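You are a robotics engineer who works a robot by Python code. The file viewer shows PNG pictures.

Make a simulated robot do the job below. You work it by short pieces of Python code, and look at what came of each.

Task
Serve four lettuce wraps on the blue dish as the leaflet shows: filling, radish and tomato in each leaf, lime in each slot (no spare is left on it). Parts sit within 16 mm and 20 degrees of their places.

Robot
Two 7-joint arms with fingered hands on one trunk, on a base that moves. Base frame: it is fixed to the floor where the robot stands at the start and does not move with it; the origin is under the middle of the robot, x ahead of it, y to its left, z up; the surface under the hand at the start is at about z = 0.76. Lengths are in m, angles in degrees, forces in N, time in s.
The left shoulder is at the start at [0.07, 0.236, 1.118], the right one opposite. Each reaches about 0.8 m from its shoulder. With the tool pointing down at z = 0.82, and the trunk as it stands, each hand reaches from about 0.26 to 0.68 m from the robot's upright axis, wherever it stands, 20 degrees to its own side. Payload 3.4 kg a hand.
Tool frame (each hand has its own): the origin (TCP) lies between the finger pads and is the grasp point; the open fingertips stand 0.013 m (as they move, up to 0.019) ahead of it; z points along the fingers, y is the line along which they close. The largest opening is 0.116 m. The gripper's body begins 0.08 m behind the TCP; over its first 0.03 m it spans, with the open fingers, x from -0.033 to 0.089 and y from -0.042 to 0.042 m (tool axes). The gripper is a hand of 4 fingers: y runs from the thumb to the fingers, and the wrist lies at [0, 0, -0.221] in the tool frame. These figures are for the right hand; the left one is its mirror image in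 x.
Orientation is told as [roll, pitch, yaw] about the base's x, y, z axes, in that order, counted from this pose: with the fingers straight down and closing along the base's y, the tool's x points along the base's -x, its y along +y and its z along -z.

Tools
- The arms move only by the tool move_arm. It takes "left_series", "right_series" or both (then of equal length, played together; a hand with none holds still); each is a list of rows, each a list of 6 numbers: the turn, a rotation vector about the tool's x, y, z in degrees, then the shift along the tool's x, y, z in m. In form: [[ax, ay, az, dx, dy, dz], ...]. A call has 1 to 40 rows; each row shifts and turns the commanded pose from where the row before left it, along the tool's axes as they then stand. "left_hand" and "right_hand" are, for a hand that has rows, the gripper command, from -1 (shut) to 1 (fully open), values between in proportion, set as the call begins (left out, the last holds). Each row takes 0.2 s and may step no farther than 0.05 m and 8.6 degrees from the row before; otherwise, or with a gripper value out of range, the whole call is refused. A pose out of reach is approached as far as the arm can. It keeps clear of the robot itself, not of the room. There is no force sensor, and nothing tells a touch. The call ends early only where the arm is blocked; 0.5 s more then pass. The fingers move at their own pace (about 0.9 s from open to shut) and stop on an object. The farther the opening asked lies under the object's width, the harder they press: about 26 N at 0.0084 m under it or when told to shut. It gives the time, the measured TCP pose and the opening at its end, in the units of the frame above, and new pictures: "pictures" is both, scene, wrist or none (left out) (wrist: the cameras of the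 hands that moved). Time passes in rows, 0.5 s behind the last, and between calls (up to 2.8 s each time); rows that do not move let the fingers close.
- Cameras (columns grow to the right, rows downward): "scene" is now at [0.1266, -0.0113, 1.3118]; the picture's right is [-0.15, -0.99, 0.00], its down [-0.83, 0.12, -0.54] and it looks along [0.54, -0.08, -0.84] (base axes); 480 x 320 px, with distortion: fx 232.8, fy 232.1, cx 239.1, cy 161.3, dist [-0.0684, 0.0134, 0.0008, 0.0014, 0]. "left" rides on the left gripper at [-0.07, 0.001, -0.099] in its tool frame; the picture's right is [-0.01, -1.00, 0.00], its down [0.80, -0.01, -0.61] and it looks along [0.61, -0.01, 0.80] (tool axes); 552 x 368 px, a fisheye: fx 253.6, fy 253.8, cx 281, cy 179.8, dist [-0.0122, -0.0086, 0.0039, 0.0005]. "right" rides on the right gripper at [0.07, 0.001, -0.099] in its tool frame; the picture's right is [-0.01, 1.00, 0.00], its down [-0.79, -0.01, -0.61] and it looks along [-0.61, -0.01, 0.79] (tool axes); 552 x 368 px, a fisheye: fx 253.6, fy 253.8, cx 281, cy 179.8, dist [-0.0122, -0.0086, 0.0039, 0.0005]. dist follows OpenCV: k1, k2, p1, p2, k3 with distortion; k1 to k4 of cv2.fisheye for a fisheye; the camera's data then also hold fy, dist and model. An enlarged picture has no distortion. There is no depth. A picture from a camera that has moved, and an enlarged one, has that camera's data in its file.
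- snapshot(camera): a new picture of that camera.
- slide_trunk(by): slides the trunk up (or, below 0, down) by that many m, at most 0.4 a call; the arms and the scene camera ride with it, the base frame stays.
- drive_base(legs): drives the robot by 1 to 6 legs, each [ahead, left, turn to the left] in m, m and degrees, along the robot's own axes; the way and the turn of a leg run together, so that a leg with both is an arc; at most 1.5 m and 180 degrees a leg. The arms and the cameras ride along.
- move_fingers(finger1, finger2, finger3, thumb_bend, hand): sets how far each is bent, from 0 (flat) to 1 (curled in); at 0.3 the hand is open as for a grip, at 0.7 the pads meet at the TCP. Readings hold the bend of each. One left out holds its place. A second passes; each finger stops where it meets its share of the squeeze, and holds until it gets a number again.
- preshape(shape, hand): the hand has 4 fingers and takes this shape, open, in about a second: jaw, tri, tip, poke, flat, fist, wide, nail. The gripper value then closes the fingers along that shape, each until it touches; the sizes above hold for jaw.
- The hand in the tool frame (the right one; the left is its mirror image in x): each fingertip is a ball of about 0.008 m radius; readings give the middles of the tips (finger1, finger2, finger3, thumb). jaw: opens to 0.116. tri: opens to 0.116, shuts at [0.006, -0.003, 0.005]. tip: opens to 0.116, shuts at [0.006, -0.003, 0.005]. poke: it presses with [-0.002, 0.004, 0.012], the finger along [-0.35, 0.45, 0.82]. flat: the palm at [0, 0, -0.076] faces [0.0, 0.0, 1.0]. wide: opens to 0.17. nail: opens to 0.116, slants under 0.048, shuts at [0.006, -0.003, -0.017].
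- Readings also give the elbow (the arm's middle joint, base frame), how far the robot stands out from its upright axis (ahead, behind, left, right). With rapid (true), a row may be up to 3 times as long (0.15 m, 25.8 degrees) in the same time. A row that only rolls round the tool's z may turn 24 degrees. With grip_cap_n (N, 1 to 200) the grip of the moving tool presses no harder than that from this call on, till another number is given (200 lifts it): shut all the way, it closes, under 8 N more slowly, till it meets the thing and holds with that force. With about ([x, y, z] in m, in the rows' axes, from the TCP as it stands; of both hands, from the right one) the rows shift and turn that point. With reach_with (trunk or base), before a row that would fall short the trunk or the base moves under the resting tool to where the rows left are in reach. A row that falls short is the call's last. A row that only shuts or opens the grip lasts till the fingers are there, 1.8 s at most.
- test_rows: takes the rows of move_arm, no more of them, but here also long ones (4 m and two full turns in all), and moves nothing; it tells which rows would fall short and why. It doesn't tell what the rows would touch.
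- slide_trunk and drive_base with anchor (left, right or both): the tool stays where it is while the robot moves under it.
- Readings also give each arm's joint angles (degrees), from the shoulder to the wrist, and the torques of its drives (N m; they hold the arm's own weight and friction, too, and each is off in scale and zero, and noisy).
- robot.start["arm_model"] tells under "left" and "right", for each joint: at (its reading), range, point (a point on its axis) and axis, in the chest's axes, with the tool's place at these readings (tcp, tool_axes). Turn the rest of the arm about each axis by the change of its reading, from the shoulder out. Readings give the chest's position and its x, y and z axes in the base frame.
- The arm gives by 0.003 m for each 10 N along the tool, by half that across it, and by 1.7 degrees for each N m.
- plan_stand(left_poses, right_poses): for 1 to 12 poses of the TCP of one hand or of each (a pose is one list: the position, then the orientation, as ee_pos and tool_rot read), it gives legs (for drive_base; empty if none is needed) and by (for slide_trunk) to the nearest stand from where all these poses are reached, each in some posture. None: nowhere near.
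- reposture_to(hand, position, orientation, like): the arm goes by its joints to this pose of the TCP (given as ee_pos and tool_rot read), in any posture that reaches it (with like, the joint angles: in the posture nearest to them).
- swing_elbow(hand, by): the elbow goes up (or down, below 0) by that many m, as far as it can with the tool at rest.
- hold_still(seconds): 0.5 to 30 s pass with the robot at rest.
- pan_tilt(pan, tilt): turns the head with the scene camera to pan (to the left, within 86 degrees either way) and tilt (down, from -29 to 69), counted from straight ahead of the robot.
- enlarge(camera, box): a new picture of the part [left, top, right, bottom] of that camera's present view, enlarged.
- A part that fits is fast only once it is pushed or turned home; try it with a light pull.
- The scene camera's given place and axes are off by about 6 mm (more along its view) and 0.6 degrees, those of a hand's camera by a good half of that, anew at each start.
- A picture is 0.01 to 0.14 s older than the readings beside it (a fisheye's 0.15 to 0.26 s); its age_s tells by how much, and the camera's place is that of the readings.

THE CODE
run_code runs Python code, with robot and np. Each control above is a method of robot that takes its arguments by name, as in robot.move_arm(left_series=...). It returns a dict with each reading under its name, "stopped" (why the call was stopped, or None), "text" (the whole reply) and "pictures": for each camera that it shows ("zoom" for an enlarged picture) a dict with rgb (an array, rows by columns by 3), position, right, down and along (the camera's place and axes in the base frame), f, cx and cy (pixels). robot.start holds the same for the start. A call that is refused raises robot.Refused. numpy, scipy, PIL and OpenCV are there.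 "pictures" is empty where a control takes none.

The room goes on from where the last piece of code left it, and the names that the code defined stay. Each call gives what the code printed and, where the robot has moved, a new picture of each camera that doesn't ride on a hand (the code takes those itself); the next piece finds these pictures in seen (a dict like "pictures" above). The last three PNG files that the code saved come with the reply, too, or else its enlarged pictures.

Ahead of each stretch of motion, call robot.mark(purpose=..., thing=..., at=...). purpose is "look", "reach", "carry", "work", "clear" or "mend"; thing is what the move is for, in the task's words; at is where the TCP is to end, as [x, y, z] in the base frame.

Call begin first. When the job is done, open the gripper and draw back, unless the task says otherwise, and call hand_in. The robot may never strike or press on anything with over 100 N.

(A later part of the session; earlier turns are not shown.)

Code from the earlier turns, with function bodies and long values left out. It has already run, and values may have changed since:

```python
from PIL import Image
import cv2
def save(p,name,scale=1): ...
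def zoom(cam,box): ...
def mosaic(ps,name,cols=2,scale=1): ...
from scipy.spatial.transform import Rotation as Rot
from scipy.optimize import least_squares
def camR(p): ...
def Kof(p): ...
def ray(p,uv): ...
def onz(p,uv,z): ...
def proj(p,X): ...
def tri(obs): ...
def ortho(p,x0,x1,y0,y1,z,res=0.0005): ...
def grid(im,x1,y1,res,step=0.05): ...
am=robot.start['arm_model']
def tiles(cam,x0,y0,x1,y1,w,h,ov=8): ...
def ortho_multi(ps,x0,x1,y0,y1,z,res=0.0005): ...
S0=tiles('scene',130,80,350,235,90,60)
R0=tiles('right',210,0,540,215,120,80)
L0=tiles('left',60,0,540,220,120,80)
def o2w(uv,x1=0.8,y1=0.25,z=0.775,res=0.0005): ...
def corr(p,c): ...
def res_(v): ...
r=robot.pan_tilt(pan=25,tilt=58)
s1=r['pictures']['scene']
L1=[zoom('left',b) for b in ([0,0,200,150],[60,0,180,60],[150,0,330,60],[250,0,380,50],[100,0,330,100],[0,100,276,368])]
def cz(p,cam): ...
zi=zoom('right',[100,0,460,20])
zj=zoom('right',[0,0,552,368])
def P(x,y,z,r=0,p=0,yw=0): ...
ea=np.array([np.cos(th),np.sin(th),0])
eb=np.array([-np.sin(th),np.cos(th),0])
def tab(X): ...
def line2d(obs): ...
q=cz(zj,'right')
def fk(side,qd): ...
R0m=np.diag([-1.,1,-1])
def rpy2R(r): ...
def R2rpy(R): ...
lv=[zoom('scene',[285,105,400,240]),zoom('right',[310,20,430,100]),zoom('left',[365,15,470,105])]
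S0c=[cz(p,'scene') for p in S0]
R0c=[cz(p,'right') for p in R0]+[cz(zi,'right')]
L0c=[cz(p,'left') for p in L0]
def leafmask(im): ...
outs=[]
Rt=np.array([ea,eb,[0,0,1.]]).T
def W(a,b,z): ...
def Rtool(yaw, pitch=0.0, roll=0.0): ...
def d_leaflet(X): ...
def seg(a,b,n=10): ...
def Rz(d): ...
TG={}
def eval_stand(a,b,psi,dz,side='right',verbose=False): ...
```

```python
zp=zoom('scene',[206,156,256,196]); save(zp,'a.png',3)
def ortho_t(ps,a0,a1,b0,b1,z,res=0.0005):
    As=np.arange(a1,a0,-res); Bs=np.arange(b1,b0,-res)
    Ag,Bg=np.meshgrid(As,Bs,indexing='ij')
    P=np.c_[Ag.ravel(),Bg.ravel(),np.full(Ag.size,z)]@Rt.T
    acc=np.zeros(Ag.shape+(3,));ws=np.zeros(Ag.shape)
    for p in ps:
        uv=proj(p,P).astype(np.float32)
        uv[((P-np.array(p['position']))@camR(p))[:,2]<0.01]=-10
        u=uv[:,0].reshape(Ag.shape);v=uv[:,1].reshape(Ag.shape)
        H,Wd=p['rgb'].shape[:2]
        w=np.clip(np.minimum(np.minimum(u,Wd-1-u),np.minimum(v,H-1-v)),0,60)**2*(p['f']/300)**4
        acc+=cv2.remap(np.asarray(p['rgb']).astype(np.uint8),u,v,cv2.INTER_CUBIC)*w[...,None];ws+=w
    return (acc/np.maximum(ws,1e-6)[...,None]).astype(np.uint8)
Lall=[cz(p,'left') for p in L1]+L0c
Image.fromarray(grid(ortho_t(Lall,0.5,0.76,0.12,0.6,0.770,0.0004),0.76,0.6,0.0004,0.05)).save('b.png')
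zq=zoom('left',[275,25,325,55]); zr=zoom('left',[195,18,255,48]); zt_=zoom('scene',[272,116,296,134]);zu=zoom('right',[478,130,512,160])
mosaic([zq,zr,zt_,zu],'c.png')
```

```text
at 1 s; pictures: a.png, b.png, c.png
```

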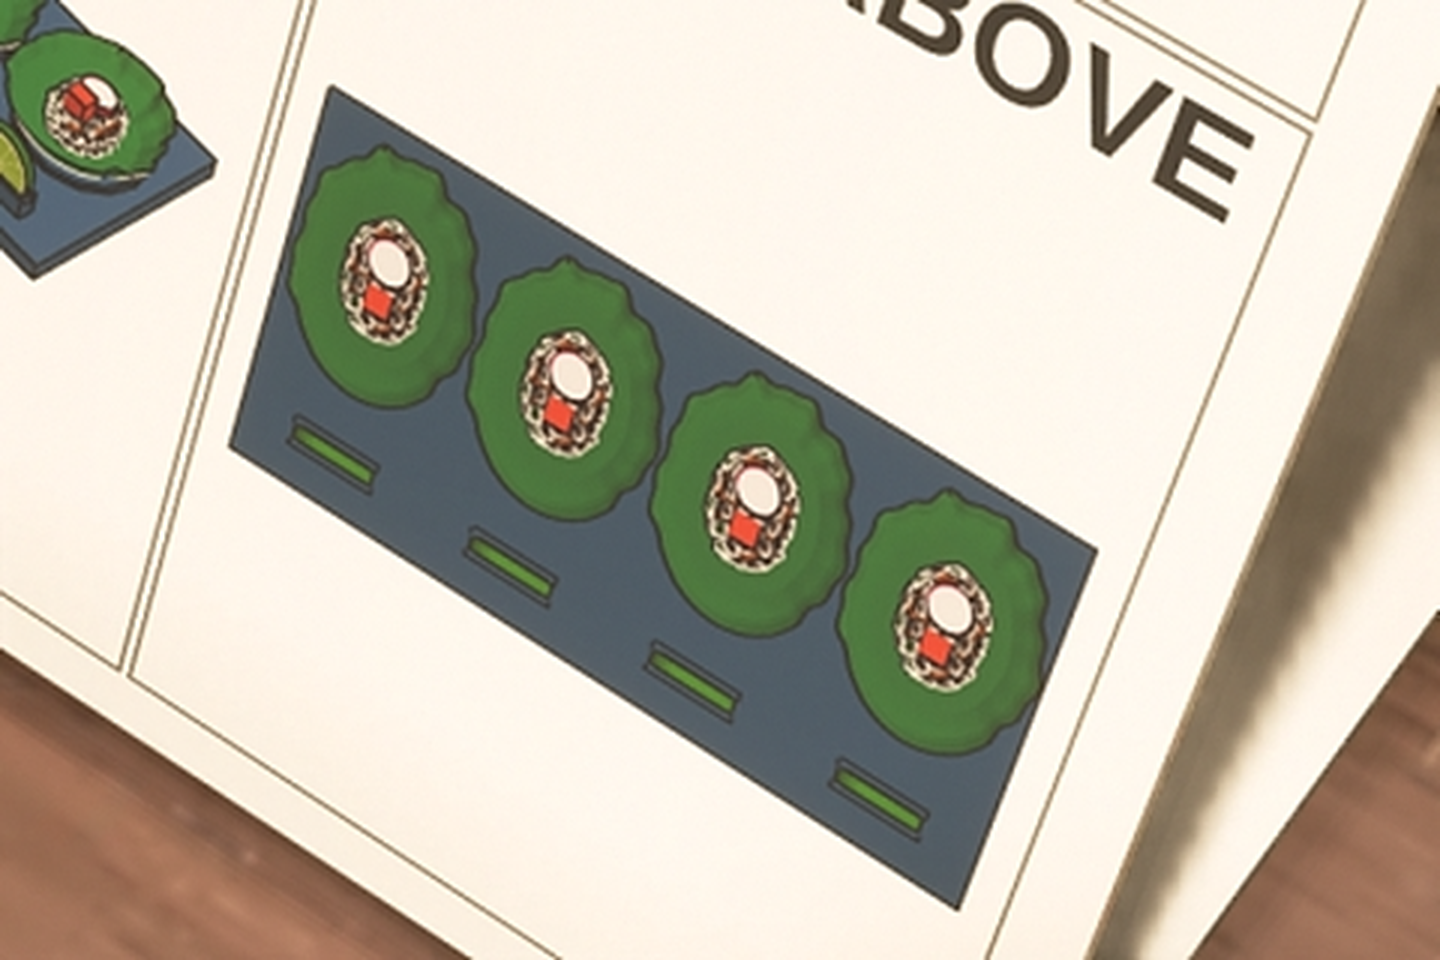

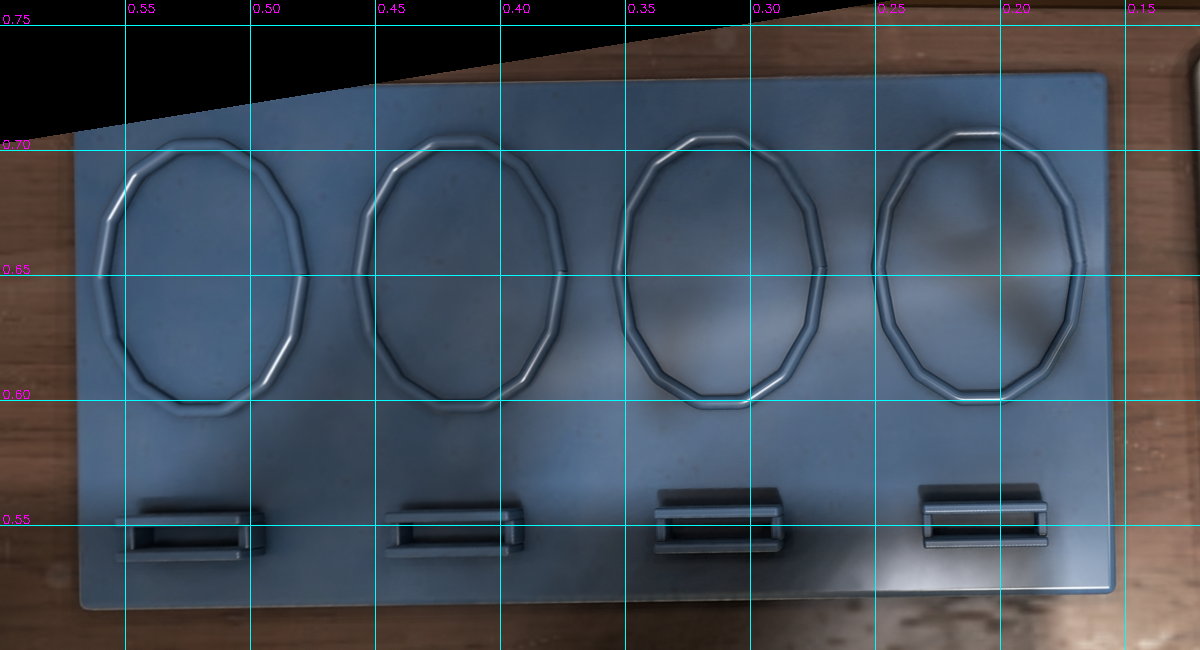

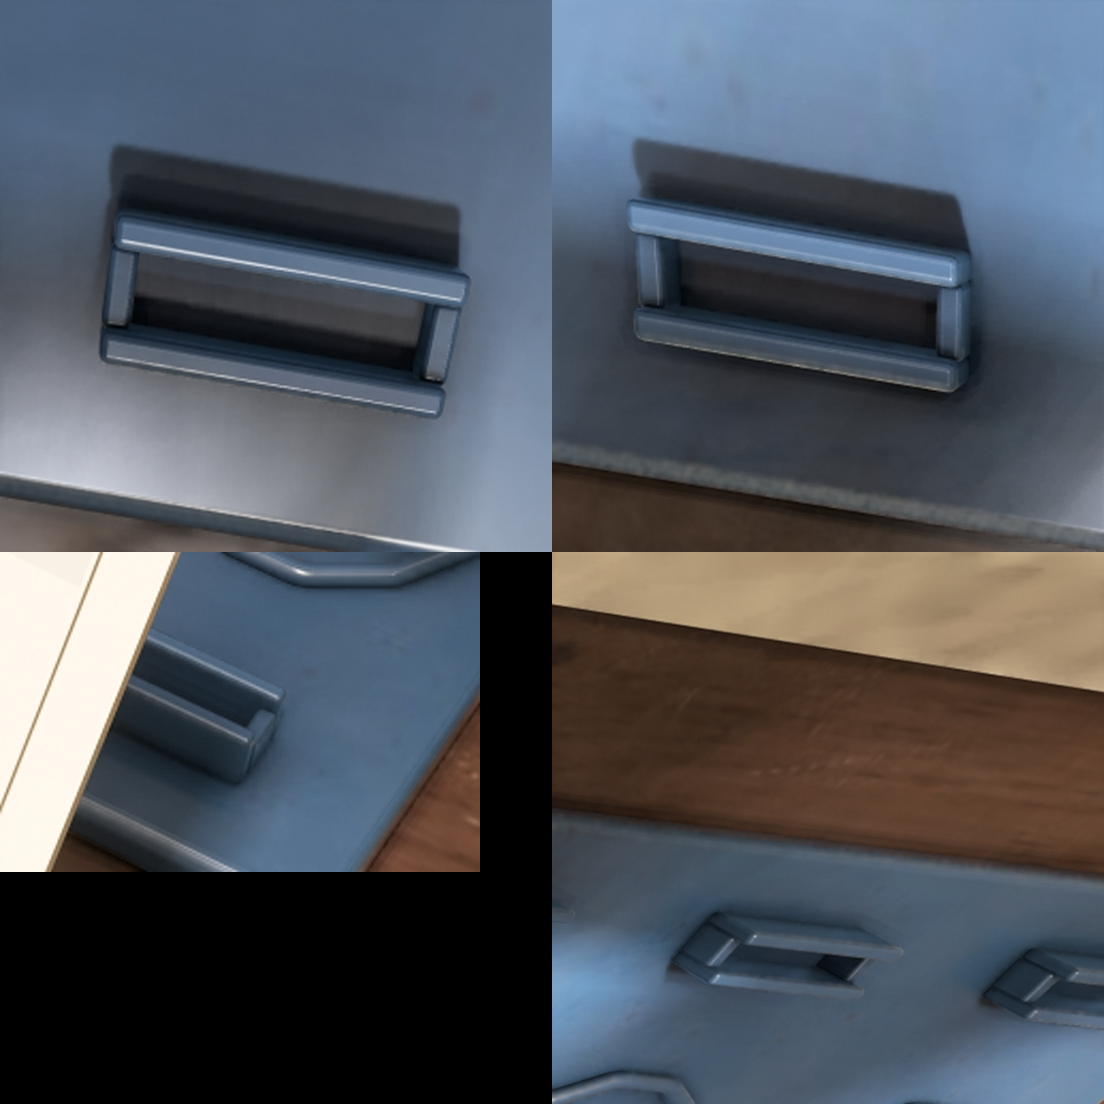

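```python
src=np.float32([(331,88),(1096,550),(958,908),(231,446)])/3-1/3
k=3000
dst=np.float32([(0,0),(.414*k,0),(.414*k,.208*k),(0,.208*k)])+20
Hm=cv2.getPerspectiveTransform(src.astype(np.float32),dst)
im=cv2.warpPerspective(np.asarray(zp['rgb']).astype(np.uint8),Hm,(int(.414*k)+40,int(.208*k)+40),flags=cv2.INTER_CUBIC)
Image.fromarray(im).save('a.png')
Rall=R0c+[cz(zoom('right',b),'right') for b in ([200,0,330,10],[240,0,300,5],[300,0,420,20])]
im=ortho_t(Rall,0.29,0.77,-0.25,0.15,0.776,0.0004)
Image.fromarray(grid(im,0.77,0.15,0.0004,0.05)).save('b.png')
im=ortho_t(Rall,0.29,0.77,-0.25,0.15,0.790,0.0004)
Image.fromarray(grid(im,0.77,0.15,0.0004,0.05)).save('c.png')
```

```text
at 1 s; pictures: a.png, b.png, c.png
```

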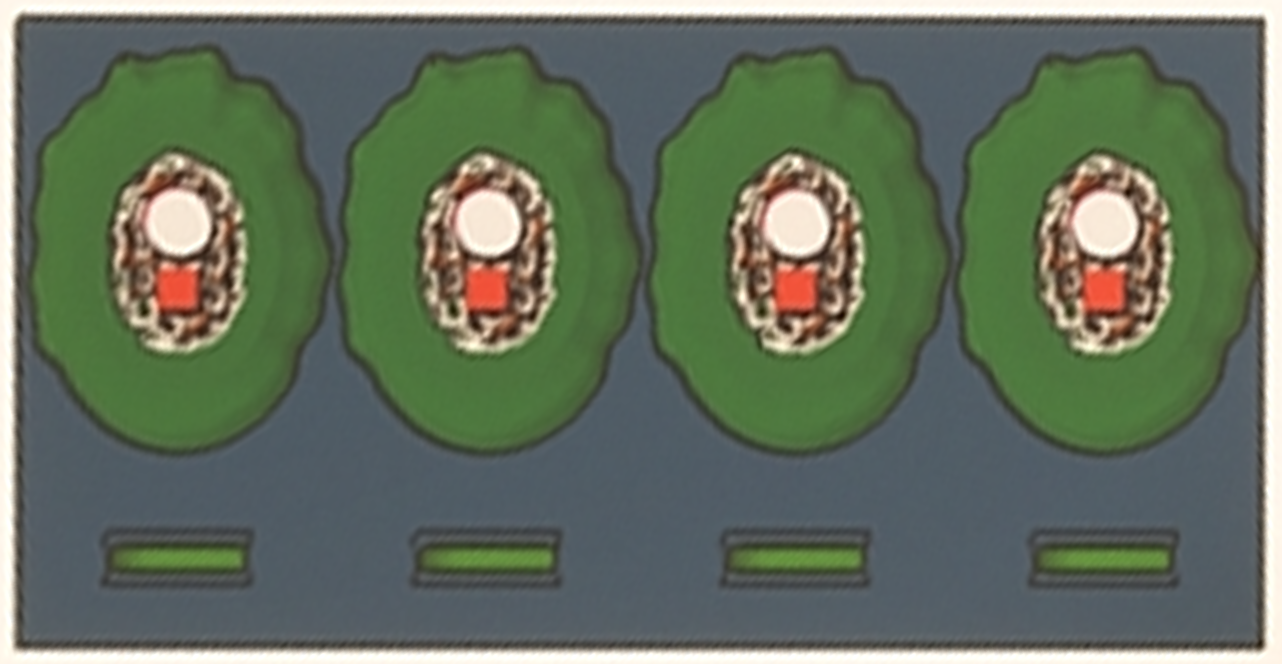

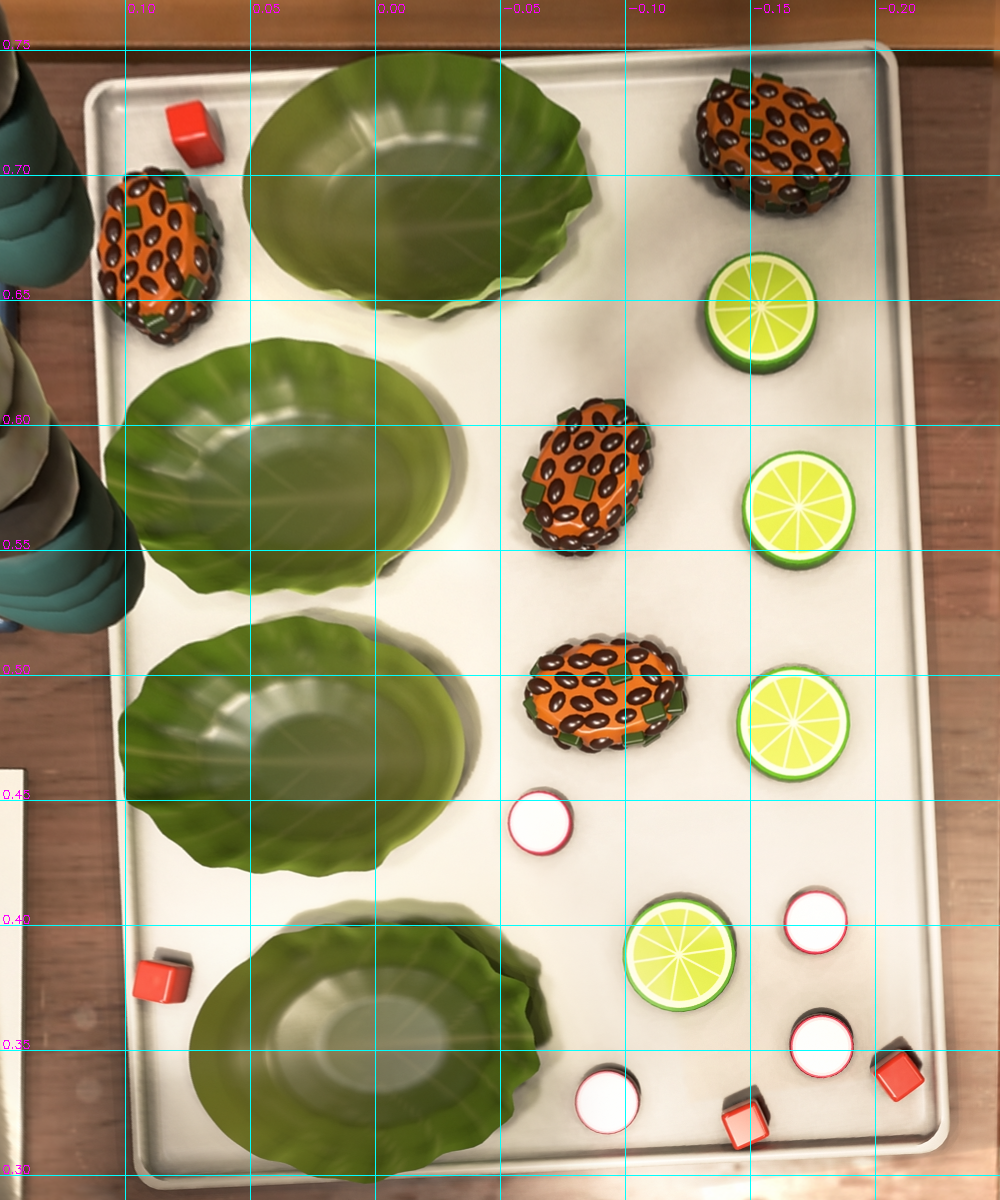

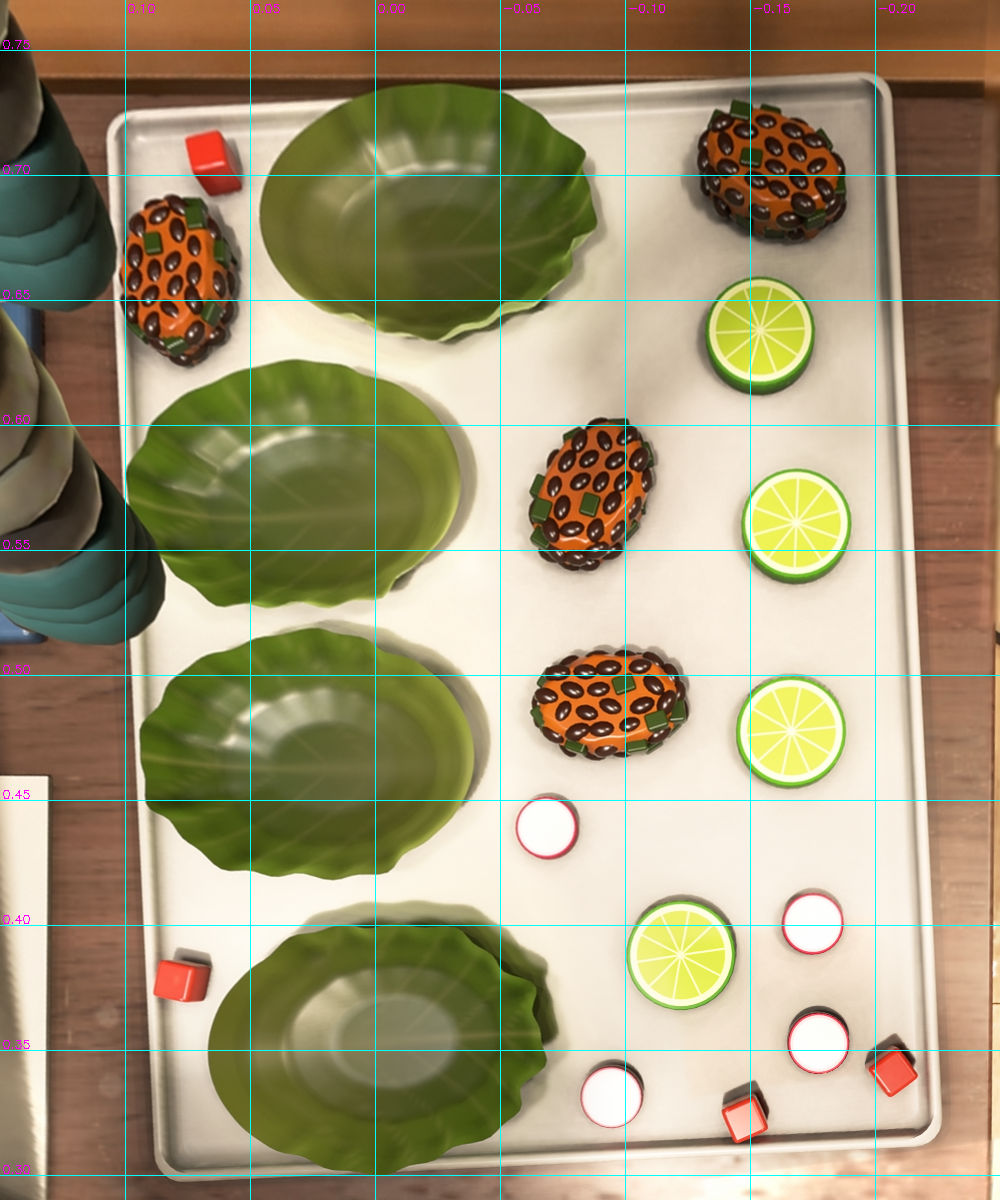

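```python
def swivel(pts,sg=-1):
    S,E,Wr=pts[1],pts[3],pts[5];u=(Wr-S)/np.linalg.norm(Wr-S)
    e1=np.array([0,0,-1.]);e1=e1-u*(u@e1);e1/=np.linalg.norm(e1);e2=np.cross(u,e1)*sg
    return np.degrees(np.arctan2((E-S)@e2,(E-S)@e1))
RNG=np.array(am['right']['range'])
def ik(p,R,chest,Rc,sw=None,q0=None,side='right',elbow=None):
    pl=Rc.T@(p-chest);Rl=Rc.T@R
    lo=RNG[:,0].copy();hi=RNG[:,1].copy();lo[6]=-400;hi[6]=400;lo[5]=-150;hi[5]=150
    q0=np.clip(np.array(q0 if q0 is not None else am[side]['at'],float),lo+1e-3,hi-1e-3)
    def f(q):
        pp,RR,pts,_=fk(side,q)
        e=np.r_[(pp-pl)*100,Rot.from_matrix(RR@Rl.T).as_rotvec()*20]
        if sw is not None: e=np.r_[e,((swivel(pts,-1 if side=='right' else 1)-sw+180)%360-180)*0.02]
        else: e=np.r_[e,(q-q0)*0.0005]
        return e
    so=least_squares(f,q0,bounds=(lo,hi),max_nfev=60)
    pp,RR,pts,_=fk(side,so.x)
    return so.x,np.linalg.norm(pp-pl),pts@Rc.T+chest
print('swivel now',swivel(fk('right',am['right']['at'])[2]),swivel(fk('left',am['left']['at'])[2],1))
psi=52;chest=W(.13,.25,1.118+.16);Rc=Rz(psi-8.5)
def RT(phi,pitch=0,roll=0): return Rtool(phi-8.5,pitch,roll)
for sw in (70,100):
  print('swivel',sw)
  for n,(a,b) in dict(A=(.351,0),B=(.4685,.027),D=(.686,-.021),F2=(.71,-.16),T2=(.376,.087),T3=(.34,-.21),r3=(.653,.209),r1=(.65,.417),r0=(.649,.52)).items():
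    q,e,pts=ik(W(a,b,.79),RT(90),chest,Rc,sw,q0=[60,60,-60,80,-70,70,100])
    print(n,q.round(0),round(e,4),tab(pts[3]).round(2))
```

```text
swivel now 79.13984195292781 73.66613816675714
swivel 70
A [  49.  107. -147.  130. -164.   24.  113.] 0.0342 [ 0.53 -0.06  1.3 ]
B [  61.  112. -147.  125. -164.   26.  109.] 0.0038 [ 0.51 -0.07  1.3 ]
D [ 134.  147. -135.   87. -126.   74.   12.] 0.0 [ 0.4  -0.06  1.11]
F2 [ -40.   42.   54.   51. -120.   71.  -18.] 0.0 [ 0.45 -0.05  1.12]
T2 [ -66.   76.  -20.  133. -164.   51.  119.] 0.0158 [ 0.53 -0.05  1.22]
T3 [  -6.   65. -147.   88.  -64.  -65.   40.] 0.002 [ 0.53 -0.02  1.15]
r3 [ -30.   47.    9.  104. -134.   76.   56.] 0.0 [ 0.48 -0.02  1.11]
r1 [  30.   46.  -52.   82. -126.   75.   79.] 0.0 [0.57 0.14 1.11]
r0 [  49.   28.  -67.   56. -121.   72.   77.] 0.0 [0.56 0.25 1.12]
swivel 100
A [  49.  107. -147.  130. -164.   24.  113.] 0.0339 [ 0.53 -0.06  1.3 ]
B [  61.  112. -147.  125. -164.   25.  109.] 0.0034 [ 0.51 -0.07  1.3 ]
D [ 117.  132. -144.   87. -109.   58.   21.] 0.0 [ 0.44 -0.09  1.18]
F2 [-54.  51.  38.  51. -94.  59. -14.] 0.0 [ 0.46 -0.07  1.17]
T2 [ -66.   77.  -20.  133. -164.   50.  119.] 0.0151 [ 0.53 -0.05  1.22]
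T3 [-66.  74. -68.  88. -83. -45.  33.] 0.0011 [ 0.5  -0.07  1.23]
r3 [ -30.   72.   -9.  104. -119.   58.   71.] 0.0 [ 0.55 -0.02  1.19]
r1 [  60.   52.  -96.   82. -106.   58.   88.] 0.0 [0.61 0.17 1.18]
r0 [  65.   30. -101.   56.  -96.   59.   82.] 0.0 [0.58 0.27 1.17]
at 1 s; pictures: none, as the robot has not moved
```

```python
def Rx_(d): return Rot.from_euler('x',d,degrees=True).as_matrix()
def Ry_(d): return Rot.from_euler('y',d,degrees=True).as_matrix()
RT0=np.array([[0,1,0],[1,0,0],[0,0,-1.]])
e0=np.array([0.0285,0,-0.2735]);f0=np.array([-0.0285,0,-0.3035]);S_l=np.array([.0665,-.2357,0.])
q4s=np.linspace(11,150,280);Ls=np.array([np.linalg.norm(e0+Ry_(-a)@f0) for a in q4s])
import warnings;warnings.filterwarnings('ignore')
def circle(p,R,chest,Rc,n=72):
    pl=Rc.T@(p-chest);Rl=Rc.T@R;Wr=pl-0.2215*Rl[:,2];d=Wr-S_l;L=np.linalg.norm(d)
    if L>0.579 or L<Ls[-1]: return None
    q4=np.interp(L,Ls[::-1],q4s[::-1]);w0=e0+Ry_(-q4)@f0;u0=w0/np.linalg.norm(w0);v0=e0-u0*(e0@u0);v0/=np.linalg.norm(v0)
    u=d/L;ref=np.array([0,0,-1.]);e1=ref-u*(u@ref);e1/=np.linalg.norm(e1);e2=-np.cross(u,e1)
    sw=np.linspace(-180,180,n,endpoint=False);v=np.cos(np.radians(sw))[:,None]*e1+np.sin(np.radians(sw))[:,None]*e2
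    M=np.stack([np.tile(u,(n,1)),v,np.cross(u,v)],2)@np.array([u0,v0,np.cross(u0,v0)])
    qs=-Rot.from_matrix(M).as_euler('YXZ',degrees=True)
    Mw=np.transpose(M@Ry_(-q4),(0,2,1))@(Rl@RT0.T)
    qw=-Rot.from_matrix(Mw).as_euler('ZYZ',degrees=True)
    qw=np.c_[(qw[:,0]+360)%360-180,-qw[:,1],(qw[:,2]+360)%360-180]
    Q=np.c_[qs,np.full(n,q4),qw]
    E=(S_l+M@e0)@Rc.T+chest;S=Rc@S_l+chest;Ww=Rc@Wr+chest
    t=np.linspace(0,1,8)[None,:,None]
    c1=d_leaflet((S+t*(E[:,None]-S)).reshape(-1,3)).reshape(n,-1).min(1)-.06
    c2=d_leaflet((E[:,None]+t*(Ww-E[:,None])).reshape(-1,3)).reshape(n,-1)[:,:-1].min(1)-.055
    cl=np.minimum(np.minimum(c1,c2),d_leaflet(E)-.073)
    mg=np.minimum(Q-RNG[:,0],RNG[:,1]-Q)[:,:6].min(1)
    return dict(sw=sw,Q=Q,E=E,cl=cl,mg=mg,L=L)
c=circle(np.array(r['right_ee_pos']),rpy2R(r['right_tool_rot']),np.array(r['chest position']),np.eye(3));i=np.argmin(abs(c['sw']-80));print(c['Q'][i])
TGT=dict(A=(.351,0),B=(.4685,.027),C=(.577,.033),D=(.686,-.021),F2=(.705,-.16),T1=(.72,.074),T2=(.376,.087),T3=(.34,-.21),r3=(.653,.209),r2=(.652,.313),r1=(.65,.417),r0=(.66,.52))
def show(a,b,psi,dz):
    chest=W(a,b,1.118+dz);Rc=Rz(psi-8.5);print('stand',a,b,psi,dz,'shoulder',tab(Rc@S_l+chest))
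    for n,(ta,tb) in TGT.items():
        c=circle(W(ta,tb,.78),RT(90),chest,Rc)
        if c is None: print('  ',n,'out');continue
        ok=(c['mg']>3)&(c['cl']>0.02)
        if not ok.any(): print('  ',n,'none',c['L']);continue
        i=np.argmax(np.where(ok,np.minimum(c['mg'],c['cl']*500),-1))
        print('  ',n,'L %.3f'%c['L'],c['sw'][ok].min(),c['sw'][ok].max(),ok.sum(),'best',c['sw'][i],c['Q'][i].round(0),'cl %.3f'%c['cl'][i],tab(c['E'][i]).round(2))
show(.13,.25,52,.16);show(.14,.28,40,.13);show(.15,.27,30,.08)
```

```text
[101.2403  47.549  -71.1937 102.4131 -75.4575 114.526  149.2401]
stand 0.13 0.25 52 0.16 shoulder [0.3567 0.1573 1.278 ]
   A L 0.318 -125.0 -115.0 3 best -120.0 [  -6.   84. -110.  125.  145.   48.  170.] cl 0.106 [ 0.56 -0.02  1.22]
   B L 0.325 -160.0 75.0 6 best 70.0 [ -59.  -13.   43.  123. -149.   72.    7.] cl 0.073 [0.19 0.01 1.12]
   C L 0.375 -175.0 175.0 24 best 60.0 [ -48.    8.   45.  111. -143.   79.   14.] cl 0.091 [ 0.29 -0.02  1.08]
   D L 0.466 -180.0 175.0 34 best 60.0 [ -38.   27.   48.   85. -135.   79.    6.] cl 0.118 [ 0.39 -0.03  1.08]
   F2 L 0.546 -180.0 175.0 38 best -170.0 [   2.   86. -101.   51.   15.   36.  -49.] cl 0.184 [ 0.57 -0.01  1.23]
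   T1 L 0.464 -130.0 145.0 36 best 65.0 [ -32.   39.   31.   85. -131.   76.   24.] cl 0.114 [ 0.45 -0.02  1.09]
   T2 none 0.2859485078975162
   T3 L 0.460 -115.0 85.0 18 best -105.0 [ -28.   72. -114.   86.  107.   54. -144.] cl 0.171 [ 0.52 -0.05  1.19]
   r3 L 0.409 -125.0 130.0 27 best 105.0 [ -23.   75.  -20.  102. -118.   53.   73.] cl 0.144 [ 0.56 -0.01  1.19]
   r2 L 0.433 -130.0 130.0 21 best 105.0 [  46.   69.  -87.   95. -112.   53.   85.] cl 0.159 [0.61 0.08 1.19]
   r1 L 0.480 -135.0 135.0 20 best 95.0 [  53.   51.  -88.   80. -110.   60.   86.] cl 0.142 [0.61 0.16 1.16]
   r0 L 0.548 -140.0 140.0 27 best 80.0 [  54.   27.  -78.   50. -112.   66.   76.] cl 0.105 [0.57 0.26 1.13]
stand 0.14 0.28 40 0.13 shoulder [0.3424 0.1422 1.248 ]
   A L 0.285 -140.0 -135.0 2 best -135.0 [124.  83. 126. 133. 149.  43. 158.] cl 0.112 [ 0.53 -0.06  1.24]
   B L 0.300 -85.0 70.0 9 best 55.0 [ -53.   -8.   41.  129. -152.   82.    3.] cl 0.070 [0.17 0.02 1.07]
   C L 0.357 -125.0 170.0 26 best 55.0 [ -43.   17.   38.  115. -144.   86.   16.] cl 0.096 [ 0.28 -0.04  1.05]
   D L 0.453 -140.0 155.0 36 best -80.0 [ 61.   9. 115.  89. 120.  72. -69.] cl 0.084 [0.56 0.24 1.11]
   F2 L 0.532 -120.0 125.0 41 best 65.0 [ -30.   47.   44.   58. -124.   76.  -14.] cl 0.128 [ 0.43 -0.07  1.09]
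   T1 L 0.456 -135.0 125.0 35 best 120.0 [ 11.  86. -54.  88. -93.  47.  41.] cl 0.165 [ 0.54 -0.05  1.21]
   T2 none 0.25482120562445504
   T3 L 0.430 25.0 80.0 12 best 40.0 [ -30.  -11.  103.   96. -148.   92.  -63.] cl 0.122 [0.22 0.07 1.01]
   r3 L 0.402 -130.0 125.0 23 best 85.0 [  -3.   66.  -27.  104. -123.   69.   65.] cl 0.120 [ 0.51 -0.03  1.12]
   r2 L 0.431 45.0 130.0 18 best 95.0 [  52.   60.  -87.   95. -113.   63.   81.] cl 0.127 [0.58 0.06 1.15]
   r1 L 0.480 50.0 135.0 18 best 95.0 [  64.   40.  -98.   79. -106.   63.   85.] cl 0.118 [0.6  0.15 1.15]
   r0 L 0.552 35.0 140.0 22 best 85.0 [  63.   16.  -89.   47. -105.   67.   74.] cl 0.093 [0.56 0.26 1.12]
stand 0.15 0.27 30 0.08 shoulder [0.3254 0.0991 1.198 ]
   A none 0.2215668105510274
   B L 0.254 -110.0 165.0 13 best -105.0 [  89.  -13.  142.  140.  135.   61. -110.] cl 0.032 [0.54 0.27 1.17]
   C L 0.326 -135.0 140.0 22 best 55.0 [ -38.   32.   27.  123. -139.   93.   29.] cl 0.118 [ 0.3  -0.1   1.01]
   D L 0.428 -145.0 110.0 33 best 80.0 [ -31.   62.   18.   96. -116.   78.   27.] cl 0.139 [ 0.41 -0.13  1.08]
   F2 L 0.500 -155.0 140.0 46 best -85.0 [ 67.  21. 110.  72. 107.  74. -70.] cl 0.074 [0.58 0.1  1.09]
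   T1 L 0.441 -140.0 120.0 33 best 105.0 [ 53.  79. -83.  92. -99.  61.  46.] cl 0.140 [ 0.52 -0.09  1.15]
   T2 out
   T3 L 0.367 -140.0 75.0 31 best -130.0 [ 128.   70.  102.  113.   98.   41. -156.] cl 0.148 [ 0.51 -0.1   1.23]
   r3 L 0.397 25.0 120.0 20 best 85.0 [  39.   64.  -65.  105. -116.   75.   70.] cl 0.116 [ 0.53 -0.05  1.09]
   r2 L 0.437 40.0 130.0 19 best 95.0 [  70.   46.  -99.   94. -106.   68.   82.] cl 0.102 [0.58 0.04 1.12]
   r1 L 0.495 60.0 135.0 16 best 95.0 [  73.   25. -102.   74. -100.   68.   82.] cl 0.081 [0.59 0.14 1.12]
   r0 L 0.572 50.0 135.0 18 best 80.0 [  68.   -5.  -88.   30. -105.   73.   66.] cl 0.045 [0.52 0.27 1.1 ]
at 1 s; pictures: none, as the robot has not moved
```

```python
My=np.diag([1.,-1,1]);Mx=np.diag([-1.,1,1])
def circle(p,R,chest,Rc,n=72,side='right'):
    pl=Rc.T@(p-chest);Rl=Rc.T@R;Mm=np.eye(3)
    if side=='left': pl=My@pl;Rl=My@Rl@Mx;Mm=My
    Wr=pl-0.2215*Rl[:,2];d=Wr-S_l;L=np.linalg.norm(d)
    if L>0.579 or L<Ls[-1]: return None
    q4=np.interp(L,Ls[::-1],q4s[::-1]);w0=e0+Ry_(-q4)@f0;u0=w0/np.linalg.norm(w0);v0=e0-u0*(e0@u0);v0/=np.linalg.norm(v0)
    u=d/L;ref=np.array([0,0,-1.]);e1=ref-u*(u@ref);e1/=np.linalg.norm(e1);e2=-np.cross(u,e1)
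    sw=np.linspace(-180,180,n,endpoint=False);v=np.cos(np.radians(sw))[:,None]*e1+np.sin(np.radians(sw))[:,None]*e2
    M=np.stack([np.tile(u,(n,1)),v,np.cross(u,v)],2)@np.array([u0,v0,np.cross(u0,v0)])
    qs=-Rot.from_matrix(M).as_euler('YXZ',degrees=True)
    Mw=np.transpose(M@Ry_(-q4),(0,2,1))@(Rl@RT0.T)
    qw=-Rot.from_matrix(Mw).as_euler('ZYZ',degrees=True)
    qw=np.c_[(qw[:,0]+360)%360-180,-qw[:,1],(qw[:,2]+360)%360-180]
    Q=np.c_[qs,np.full(n,q4),qw]
    T=Rc@Mm
    E=(S_l+M@e0)@T.T+chest;S=T@S_l+chest;Ww=T@Wr+chest
    t=np.linspace(0,1,8)[None,:,None]
    c1=d_leaflet((S+t*(E[:,None]-S)).reshape(-1,3)).reshape(n,-1).min(1)-.06
    c2=d_leaflet((E[:,None]+t*(Ww-E[:,None])).reshape(-1,3)).reshape(n,-1)[:,:-1].min(1)-.055
    cl=np.minimum(np.minimum(c1,c2),d_leaflet(E)-.073)
    mg=np.minimum(Q-RNG[:,0],RNG[:,1]-Q)[:,:6].min(1)
    return dict(sw=sw,Q=Q,E=E,cl=cl,mg=mg,L=L,S=S,W=Ww)
c=circle(np.array(r['left_ee_pos']),rpy2R(r['left_tool_rot']),np.array(r['chest position']),np.eye(3),side='left');i=np.argmin(abs(c['sw']-75));print(c['Q'][i])
def show(a,b,psi,dz,side,names=None):
    chest=W(a,b,1.118+dz);Rc=Rz(psi-8.5);print(side,'stand',a,b,psi,dz,'shoulder',tab(Rc@(S_l*([1,-1,1] if side=='left' else 1))+chest))
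    for n,(ta,tb) in TGT.items():
        if names and n not in names: continue
        c=circle(W(ta,tb,.78),RT(90),chest,Rc,side=side)
        if c is None: print('  ',n,'out');continue
        ok=(c['mg']>3)&(c['cl']>0.02)&(c['sw']>0)
        if not ok.any(): print('  ',n,'none',c['L']);continue
        i=np.argmax(np.where(ok,np.minimum(c['mg'],c['cl']*500),-1))
        print('  ',n,'L %.3f'%c['L'],c['sw'][ok].min(),c['sw'][ok].max(),ok.sum(),'best',c['sw'][i],c['Q'][i].round(0),'cl %.3f'%c['cl'][i],tab(c['E'][i]).round(2))
show(.15,.08,-20,.14,'left');show(.15,.06,-35,.16,'left');show(.14,.08,-50,.16,'left')
```

```text
[ 89.8243  29.0864 -70.3825  78.3268 -94.2641 109.0793 -41.5031]
left stand 0.15 0.08 -20 0.14 shoulder [0.2931 0.2787 1.258 ]
   A L 0.383 90.0 125.0 8 best 100.0 [  76.    1. -131.  109. -121.   58.  142.] cl 0.038 [0.53 0.17 1.17]
   B L 0.400 85.0 125.0 9 best 105.0 [  78.   19. -127.  104. -115.   55.  117.] cl 0.041 [0.56 0.25 1.19]
   C L 0.455 70.0 130.0 13 best 90.0 [  64.   29. -103.   88. -114.   65.   88.] cl 0.086 [0.54 0.3  1.14]
   D L 0.557 50.0 135.0 18 best 80.0 [  61.    8.  -88.   44. -109.   68.   59.] cl 0.066 [0.52 0.2  1.12]
   F2 out
   T1 L 0.538 55.0 135.0 17 best 95.0 [ 65.  24. -98.  55. -99.  62.  55.] cl 0.097 [0.54 0.28 1.15]
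   T2 none 0.3308001472949842
   T3 none 0.5539489902551684
   r3 L 0.447 80.0 130.0 11 best 100.0 [  61.   55.  -98.   90. -109.   59.   62.] cl 0.093 [0.51 0.42 1.17]
   r2 L 0.442 85.0 130.0 10 best 110.0 [  61.   69. -102.   92. -104.   52.   49.] cl 0.098 [0.48 0.47 1.19]
   r1 L 0.461 85.0 130.0 10 best 115.0 [ 45.  79. -86.  86. -97.  49.  30.] cl 0.083 [0.44 0.51 1.2 ]
   r0 L 0.509 85.0 140.0 12 best 125.0 [ 49.  80. -94.  69. -78.  46.   4.] cl 0.087 [0.44 0.51 1.21]
left stand 0.15 0.06 -35 0.16 shoulder [0.3397 0.2149 1.278 ]
   A L 0.350 75.0 110.0 8 best 85.0 [  64.   22. -128.  117. -138.   65.  150.] cl 0.043 [0.57 0.15 1.15]
   B L 0.358 70.0 120.0 11 best 95.0 [  64.   44. -119.  115. -133.   60.  124.] cl 0.047 [0.59 0.25 1.17]
   C L 0.407 65.0 125.0 13 best 95.0 [  56.   52. -101.  102. -122.   60.   96.] cl 0.105 [0.58 0.29 1.17]
   D L 0.502 45.0 135.0 19 best 90.0 [  56.   38.  -89.   71. -110.   63.   73.] cl 0.124 [0.58 0.22 1.15]
   F2 out
   T1 L 0.491 55.0 135.0 17 best 95.0 [  51.   52.  -85.   76. -108.   60.   62.] cl 0.130 [0.58 0.29 1.16]
   T2 none 0.3068205644879871
   T3 L 0.507 50.0 110.0 13 best 55.0 [  43.   -7.  -92.   69. -136.   79.  117.] cl 0.039 [0.45 0.06 1.08]
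   r3 L 0.418 75.0 130.0 12 best 100.0 [   3.   73.  -42.   99. -118.   57.   60.] cl 0.103 [0.51 0.41 1.18]
   r2 L 0.429 80.0 130.0 11 best 130.0 [  36.   88.  -90.   96. -101.   37.   48.] cl 0.132 [0.51 0.43 1.25]
   r1 L 0.462 85.0 150.0 8 best 90.0 [ -47.   52.   26.   86. -116.   63.   14.] cl 0.037 [0.39 0.45 1.15]
   r0 L 0.522 75.0 160.0 16 best 95.0 [ -44.   56.   27.   63. -103.   60.   -9.] cl 0.049 [0.41 0.45 1.16]
left stand 0.14 0.08 -50 0.16 shoulder [0.3633 0.1806 1.278 ]
   A L 0.330 65.0 105.0 9 best 80.0 [  58.   36. -123.  122. -144.   67.  157.] cl 0.055 [0.59 0.12 1.14]
   B L 0.333 65.0 115.0 11 best 90.0 [  43.   62. -100.  121. -141.   62.  125.] cl 0.049 [0.6  0.25 1.16]
   C L 0.379 60.0 125.0 14 best 90.0 [  17.   67.  -61.  110. -130.   63.   96.] cl 0.104 [0.58 0.3  1.16]
   D L 0.470 45.0 135.0 19 best 100.0 [  52.   58.  -88.   83. -108.   57.   80.] cl 0.151 [0.61 0.22 1.17]
   F2 L 0.556 25.0 140.0 24 best 70.0 [  50.   26.  -65.   44. -119.   69.   66.] cl 0.112 [0.57 0.08 1.12]
   T1 L 0.464 55.0 135.0 17 best 110.0 [  45.   71.  -86.   85. -103.   51.   68.] cl 0.163 [0.61 0.28 1.2 ]
   T2 none 0.2921772383579793
   T3 L 0.479 40.0 130.0 19 best 65.0 [  48.    8.  -93.   80. -130.   76.  128.] cl 0.087 [0.5  0.03 1.09]
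   r3 L 0.401 80.0 115.0 8 best 85.0 [ -47.   50.   18.  104. -128.   66.   49.] cl 0.050 [0.46 0.4  1.14]
   r2 L 0.421 80.0 175.0 7 best 170.0 [146.  77. 132.  98. -72.   8.  41.] cl 0.164 [0.6  0.33 1.3 ]
   r1 L 0.463 85.0 95.0 3 best 85.0 [ -56.   32.   45.   85. -119.   66.    5.] cl 0.027 [0.38 0.42 1.14]
   r0 L 0.529 75.0 105.0 7 best 80.0 [ -50.   36.   53.   60. -114.   67.  -18.] cl 0.033 [0.41 0.41 1.13]
at 1 s; pictures: none, as the robot has not moved
```

```python
TGT['R4']=(.33,-.093);TGT['F1']=(.665,.087)
for st in ((.14,.26,45,.28),(.13,.27,42,.22),(.13,.27,42,.30)):
    show(*st,'right')
for P_ in ([P(*W(.65,.52,.79)),P(*W(.705,-.16,.78)),P(*W(.351,0,.78))],):
    print(robot.plan_stand(right_poses=P_)['text'])
```

```text
right stand 0.14 0.26 45 0.28 shoulder [0.3537 0.1404 1.398 ]
   A L 0.421 100.0 115.0 4 best 105.0 [ -58.  -16.   32.   98. -153.   44.   -6.] cl 0.120 [0.16 0.03 1.24]
   B L 0.428 50.0 155.0 22 best 85.0 [ -52.   10.   20.   96. -151.   51.   21.] cl 0.080 [ 0.26 -0.04  1.21]
   C L 0.468 35.0 175.0 29 best 140.0 [ -25.   69.  -43.   84. -124.   24.   65.] cl 0.139 [ 0.51 -0.06  1.28]
   D L 0.542 30.0 175.0 30 best 120.0 [-15.  60. -30.  53. -90.  36.  13.] cl 0.211 [ 0.5  -0.03  1.25]
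   F2 out
   T1 L 0.544 30.0 170.0 29 best 90.0 [  -3.   50.  -22.   52. -114.   48.   23.] cl 0.173 [0.51 0.01 1.21]
   T2 none 0.4006957903323175
   T3 L 0.529 30.0 120.0 19 best 80.0 [ -46.   -2.   68.   60. -125.   53.  -56.] cl 0.232 [ 0.23 -0.    1.2 ]
   r3 L 0.502 30.0 150.0 25 best 115.0 [  32.   57.  -88.   72. -112.   37.   70.] cl 0.154 [0.57 0.05 1.25]
   r2 L 0.525 30.0 145.0 24 best 105.0 [  43.   42.  -95.   61. -109.   42.   74.] cl 0.152 [0.57 0.13 1.23]
   r1 L 0.567 25.0 140.0 24 best 65.0 [  37.   18.  -62.   35. -127.   54.   62.] cl 0.117 [0.52 0.22 1.19]
   r0 out
   R4 L 0.461 90.0 110.0 5 best 100.0 [ -56.  -15.   46.   86. -134.   45.  -30.] cl 0.198 [0.17 0.02 1.23]
   F1 L 0.507 30.0 165.0 28 best 130.0 [  13.   67.  -73.   69. -100.   29.   49.] cl 0.177 [ 0.55 -0.    1.27]
right stand 0.13 0.27 42 0.22 shoulder [0.3371 0.1393 1.338 ]
   A none 0.3644716752093031
   B L 0.378 45.0 160.0 12 best 70.0 [ -53.    5.   29.  110. -152.   64.   14.] cl 0.077 [ 0.21 -0.02  1.16]
   C L 0.427 35.0 155.0 25 best 150.0 [  13.   85.  -85.   97. -121.   21.   75.] cl 0.141 [ 0.53 -0.05  1.29]
   D L 0.511 30.0 160.0 27 best 140.0 [  4.  79. -64.  68. -74.  30.  18.] cl 0.224 [ 0.53 -0.04  1.26]
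   F2 out
   T1 L 0.514 25.0 155.0 27 best 115.0 [ 12.  69. -55.  67. -96.  44.  34.] cl 0.196 [ 0.53 -0.02  1.22]
   T2 none 0.3427566746199988
   T3 L 0.485 30.0 95.0 14 best 75.0 [ -50.   -6.   71.   78. -129.   64.  -49.] cl 0.227 [0.19 0.   1.15]
   r3 L 0.467 35.0 140.0 22 best 115.0 [  44.   64.  -96.   84. -110.   42.   72.] cl 0.151 [0.57 0.03 1.23]
   r2 L 0.492 40.0 135.0 20 best 100.0 [  47.   49.  -91.   75. -112.   51.   76.] cl 0.147 [0.57 0.1  1.2 ]
   r1 L 0.537 30.0 140.0 23 best 90.0 [  51.   30.  -90.   56. -110.   56.   74.] cl 0.131 [0.56 0.19 1.18]
   r0 out
   R4 L 0.409 90.0 95.0 2 best 90.0 [ -59.  -19.   51.  102. -137.   56.  -29.] cl 0.196 [0.13 0.04 1.19]
   F1 L 0.473 30.0 150.0 25 best 130.0 [  28.   77.  -85.   82. -100.   33.   52.] cl 0.177 [ 0.54 -0.02  1.26]
right stand 0.13 0.27 42 0.3 shoulder [0.3371 0.1393 1.418 ]
   A L 0.439 85.0 150.0 14 best 100.0 [ -54.  -10.   30.   93. -153.   44.   -4.] cl 0.121 [0.16 0.03 1.24]
   B L 0.451 50.0 160.0 23 best 125.0 [ -48.   46.  -12.   89. -145.   34.   57.] cl 0.090 [ 0.37 -0.09  1.27]
   C L 0.492 35.0 175.0 29 best 150.0 [  11.   69.  -85.   75. -113.   17.   64.] cl 0.137 [ 0.52 -0.03  1.3 ]
   D L 0.566 25.0 175.0 31 best 65.0 [  -4.   38.   10.   36. -129.   52.   -5.] cl 0.152 [0.46 0.02 1.2 ]
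   F2 out
   T1 L 0.569 25.0 175.0 31 best 60.0 [   9.   36.   -6.   33. -132.   52.    7.] cl 0.136 [0.49 0.07 1.2 ]
   T2 none 0.42157103552848574
   T3 L 0.544 30.0 175.0 30 best 70.0 [ -39.    3.   72.   52. -131.   53.  -60.] cl 0.222 [0.24 0.   1.2 ]
   r3 L 0.527 30.0 150.0 25 best 115.0 [  35.   50.  -91.   61. -105.   35.   61.] cl 0.146 [0.55 0.07 1.25]
   r2 L 0.550 30.0 145.0 24 best 90.0 [  35.   33.  -78.   48. -114.   46.   62.] cl 0.132 [0.53 0.14 1.22]
   r1 out
   r0 out
   R4 L 0.477 70.0 125.0 12 best 95.0 [ -52.  -10.   46.   81. -136.   44.  -31.] cl 0.198 [0.17 0.02 1.23]
   F1 L 0.533 30.0 165.0 28 best 110.0 [   5.   55.  -51.   58. -106.   38.   36.] cl 0.159 [0.5  0.   1.25]
legs: [[0.15, 0.225, 0.0], [0.0, 0.0, 60.0]]
by: 0.0
at 1 s; pictures: scene
```

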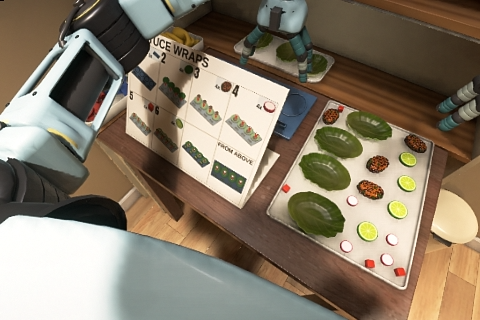

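```python
TGT['T4']=(.32,-.148);TGT['R1']=(.44,-.066);TGT['R2']=(.40,-.176);TGT['R3']=(.352,-.178);TGT['F4']=(.49,-.09)
for st in ((.13,.27,5,.15),(.13,.27,15,.16),(.13,.27,45,.15)):
    show(*st,'right')
```

```text
right stand 0.13 0.27 5 0.15 shoulder [0.2168 0.041  1.268 ]
   A L 0.301 45.0 120.0 16 best 90.0 [ -33.   68.  -26.  129. -149.   63.   58.] cl 0.146 [ 0.2  -0.21  1.16]
   B L 0.367 30.0 120.0 19 best 85.0 [  21.   64.  -65.  113. -132.   67.   56.] cl 0.102 [ 0.3  -0.19  1.14]
   C L 0.448 25.0 130.0 22 best 95.0 [  55.   53.  -92.   90. -114.   61.   49.] cl 0.135 [ 0.39 -0.15  1.16]
   D L 0.543 25.0 140.0 24 best 90.0 [  56.   38.  -82.   52. -103.   64.   20.] cl 0.191 [ 0.42 -0.09  1.14]
   F2 out
   T1 L 0.570 25.0 140.0 24 best 55.0 [  52.   15.  -53.   32. -130.   71.   17.] cl 0.094 [0.44 0.01 1.12]
   T2 L 0.314 40.0 110.0 15 best 80.0 [  30.   62.  -89.  126. -146.   68.   80.] cl 0.059 [ 0.31 -0.18  1.14]
   T3 L 0.386 30.0 170.0 16 best 60.0 [ -44.   21.   38.  108. -141.   81.  -21.] cl 0.280 [ 0.07 -0.09  1.07]
   r3 L 0.538 35.0 135.0 21 best 80.0 [  58.   15.  -88.   55. -112.   68.   49.] cl 0.078 [0.45 0.02 1.13]
   r2 L 0.578 25.0 130.0 22 best 75.0 [  59.  -13.  -88.   20. -109.   65.   42.] cl 0.040 [0.43 0.15 1.14]
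   r1 out
   r0 out
   R4 L 0.319 40.0 145.0 12 best 60.0 [ -52.   19.   22.  125. -151.   78.   -1.] cl 0.213 [ 0.04 -0.07  1.09]
   F1 L 0.523 25.0 135.0 23 best 90.0 [  60.   32.  -91.   62. -106.   64.   39.] cl 0.140 [ 0.44 -0.06  1.14]
   T4 L 0.343 35.0 165.0 13 best 160.0 [ 154.   78.  129.  119. -145.   22.   69.] cl 0.274 [ 0.27 -0.23  1.29]
   R1 L 0.364 30.0 125.0 20 best 85.0 [ -27.   63.  -12.  114. -132.   67.   34.] cl 0.183 [ 0.2  -0.2   1.14]
   R2 L 0.389 30.0 140.0 18 best 65.0 [ -40.   34.   25.  107. -138.   78.   -5.] cl 0.271 [ 0.11 -0.13  1.08]
   R3 L 0.370 30.0 160.0 16 best 60.0 [ -45.   22.   33.  112. -142.   80.  -14.] cl 0.276 [ 0.07 -0.09  1.07]
   F4 L 0.404 30.0 125.0 20 best 95.0 [  -1.   71.  -37.  103. -121.   61.   33.] cl 0.206 [ 0.26 -0.21  1.16]
right stand 0.13 0.27 15 0.16 shoulder [0.2552 0.0595 1.278 ]
   A L 0.299 60.0 140.0 17 best 120.0 [ -56.   75.  -14.  130. -155.   51.   74.] cl 0.143 [ 0.28 -0.21  1.21]
   B L 0.351 35.0 125.0 19 best 90.0 [ -15.   68.  -32.  117. -136.   63.   58.] cl 0.101 [ 0.31 -0.18  1.16]
   C L 0.425 30.0 130.0 21 best 100.0 [  42.   66.  -82.   97. -116.   57.   53.] cl 0.137 [ 0.41 -0.15  1.18]
   D L 0.518 25.0 140.0 24 best 100.0 [  51.   55.  -83.   65. -100.   58.   26.] cl 0.208 [ 0.45 -0.11  1.17]
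   F2 L 0.572 25.0 155.0 27 best 50.0 [  35.   41.  -15.   30. -135.   71.  -14.] cl 0.170 [ 0.44 -0.07  1.12]
   T1 L 0.541 25.0 140.0 24 best 90.0 [  54.   39.  -81.   54. -104.   62.   31.] cl 0.160 [ 0.48 -0.04  1.15]
   T2 L 0.303 55.0 115.0 13 best 105.0 [  56.   67. -124.  129. -152.   56.  102.] cl 0.052 [ 0.41 -0.15  1.19]
   T3 L 0.395 30.0 85.0 12 best 55.0 [ -43.    5.   53.  106. -144.   82.  -34.] cl 0.253 [ 0.1  -0.03  1.07]
   r3 L 0.507 30.0 135.0 22 best 90.0 [  59.   32.  -94.   69. -109.   63.   58.] cl 0.106 [ 0.49 -0.    1.15]
   r2 L 0.546 55.0 135.0 17 best 85.0 [  60.   12.  -94.   51. -108.   64.   59.] cl 0.072 [0.49 0.09 1.14]
   r1 out
   r0 out
   R4 L 0.325 40.0 75.0 8 best 60.0 [ -54.   -1.   35.  123. -152.   76.  -15.] cl 0.203 [ 0.06 -0.    1.1 ]
   F1 L 0.495 25.0 135.0 23 best 95.0 [  54.   48.  -88.   74. -108.   60.   45.] cl 0.154 [ 0.46 -0.08  1.16]
   T4 L 0.352 35.0 80.0 10 best 60.0 [ -50.   -2.   45.  117. -147.   78.  -27.] cl 0.247 [ 0.07 -0.    1.09]
   R1 L 0.355 35.0 120.0 18 best 65.0 [ -45.   32.   18.  116. -144.   76.   15.] cl 0.172 [ 0.16 -0.12  1.1 ]
   R2 L 0.391 30.0 175.0 16 best 60.0 [ -44.   17.   40.  107. -141.   79.  -16.] cl 0.256 [ 0.12 -0.08  1.08]
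   R3 L 0.377 30.0 175.0 13 best 60.0 [ -48.    7.   46.  110. -143.   79.  -24.] cl 0.257 [ 0.09 -0.04  1.08]
   F4 L 0.392 30.0 130.0 21 best 125.0 [ -15.   87.  -39.  106. -115.   40.   44.] cl 0.206 [ 0.34 -0.2   1.24]
right stand 0.13 0.27 45 0.15 shoulder [0.3437 0.1504 1.268 ]
   A none 0.30607696384599986
   B L 0.319 45.0 75.0 7 best 60.0 [ -54.  -10.   43.  125. -151.   78.    4.] cl 0.071 [0.18 0.02 1.09]
   C L 0.373 30.0 175.0 16 best 60.0 [ -46.   16.   39.  111. -142.   80.   17.] cl 0.097 [ 0.29 -0.04  1.07]
   D L 0.466 25.0 160.0 19 best 60.0 [ -33.   34.   41.   84. -134.   80.    8.] cl 0.121 [ 0.39 -0.04  1.07]
   F2 L 0.546 25.0 175.0 31 best 170.0 [ -3.  87. -78.  51. -15.  37. -34.] cl 0.181 [ 0.54 -0.04  1.23]
   T1 L 0.467 30.0 130.0 21 best 130.0 [ 26.  88. -77.  84. -86.  39.  39.] cl 0.182 [ 0.55 -0.03  1.24]
   T2 none 0.2758269632523508
   T3 L 0.448 25.0 85.0 13 best 40.0 [ -29.  -11.  107.   90. -149.   89.  -65.] cl 0.124 [0.22 0.07 1.03]
   r3 L 0.412 35.0 125.0 19 best 95.0 [  -7.   71.  -29.  101. -119.   61.   68.] cl 0.131 [ 0.53 -0.02  1.16]
   r2 L 0.439 45.0 130.0 18 best 100.0 [  50.   63.  -89.   93. -112.   58.   81.] cl 0.144 [0.59 0.07 1.17]
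   r1 L 0.486 50.0 135.0 18 best 95.0 [  59.   44.  -94.   78. -108.   61.   84.] cl 0.131 [0.59 0.16 1.16]
   r0 L 0.555 30.0 140.0 23 best 90.0 [  62.   20.  -92.   45. -101.   63.   74.] cl 0.104 [0.56 0.27 1.14]
   R4 none 0.3611543866196832
   F1 L 0.422 25.0 115.0 19 best 65.0 [ -35.   38.   25.   98. -134.   78.   31.] cl 0.113 [ 0.4  -0.04  1.08]
   T4 none 0.40075001303641533
   R1 L 0.357 55.0 80.0 6 best 70.0 [ -56.  -12.   57.  116. -140.   75.  -14.] cl 0.146 [0.17 0.02 1.1 ]
   R2 L 0.425 25.0 80.0 12 best 70.0 [ -53.  -10.   73.   97. -131.   76.  -36.] cl 0.177 [0.18 0.01 1.1 ]
   R3 L 0.423 25.0 80.0 12 best 35.0 [ -23.  -15.  108.   98. -154.   91.  -64.] cl 0.102 [0.23 0.1  1.02]
   F4 L 0.388 30.0 80.0 11 best 60.0 [ -47.   -4.   63.  108. -140.   81.  -16.] cl 0.151 [0.21 0.01 1.07]
at 1 s; pictures: none, as the robot has not moved
```

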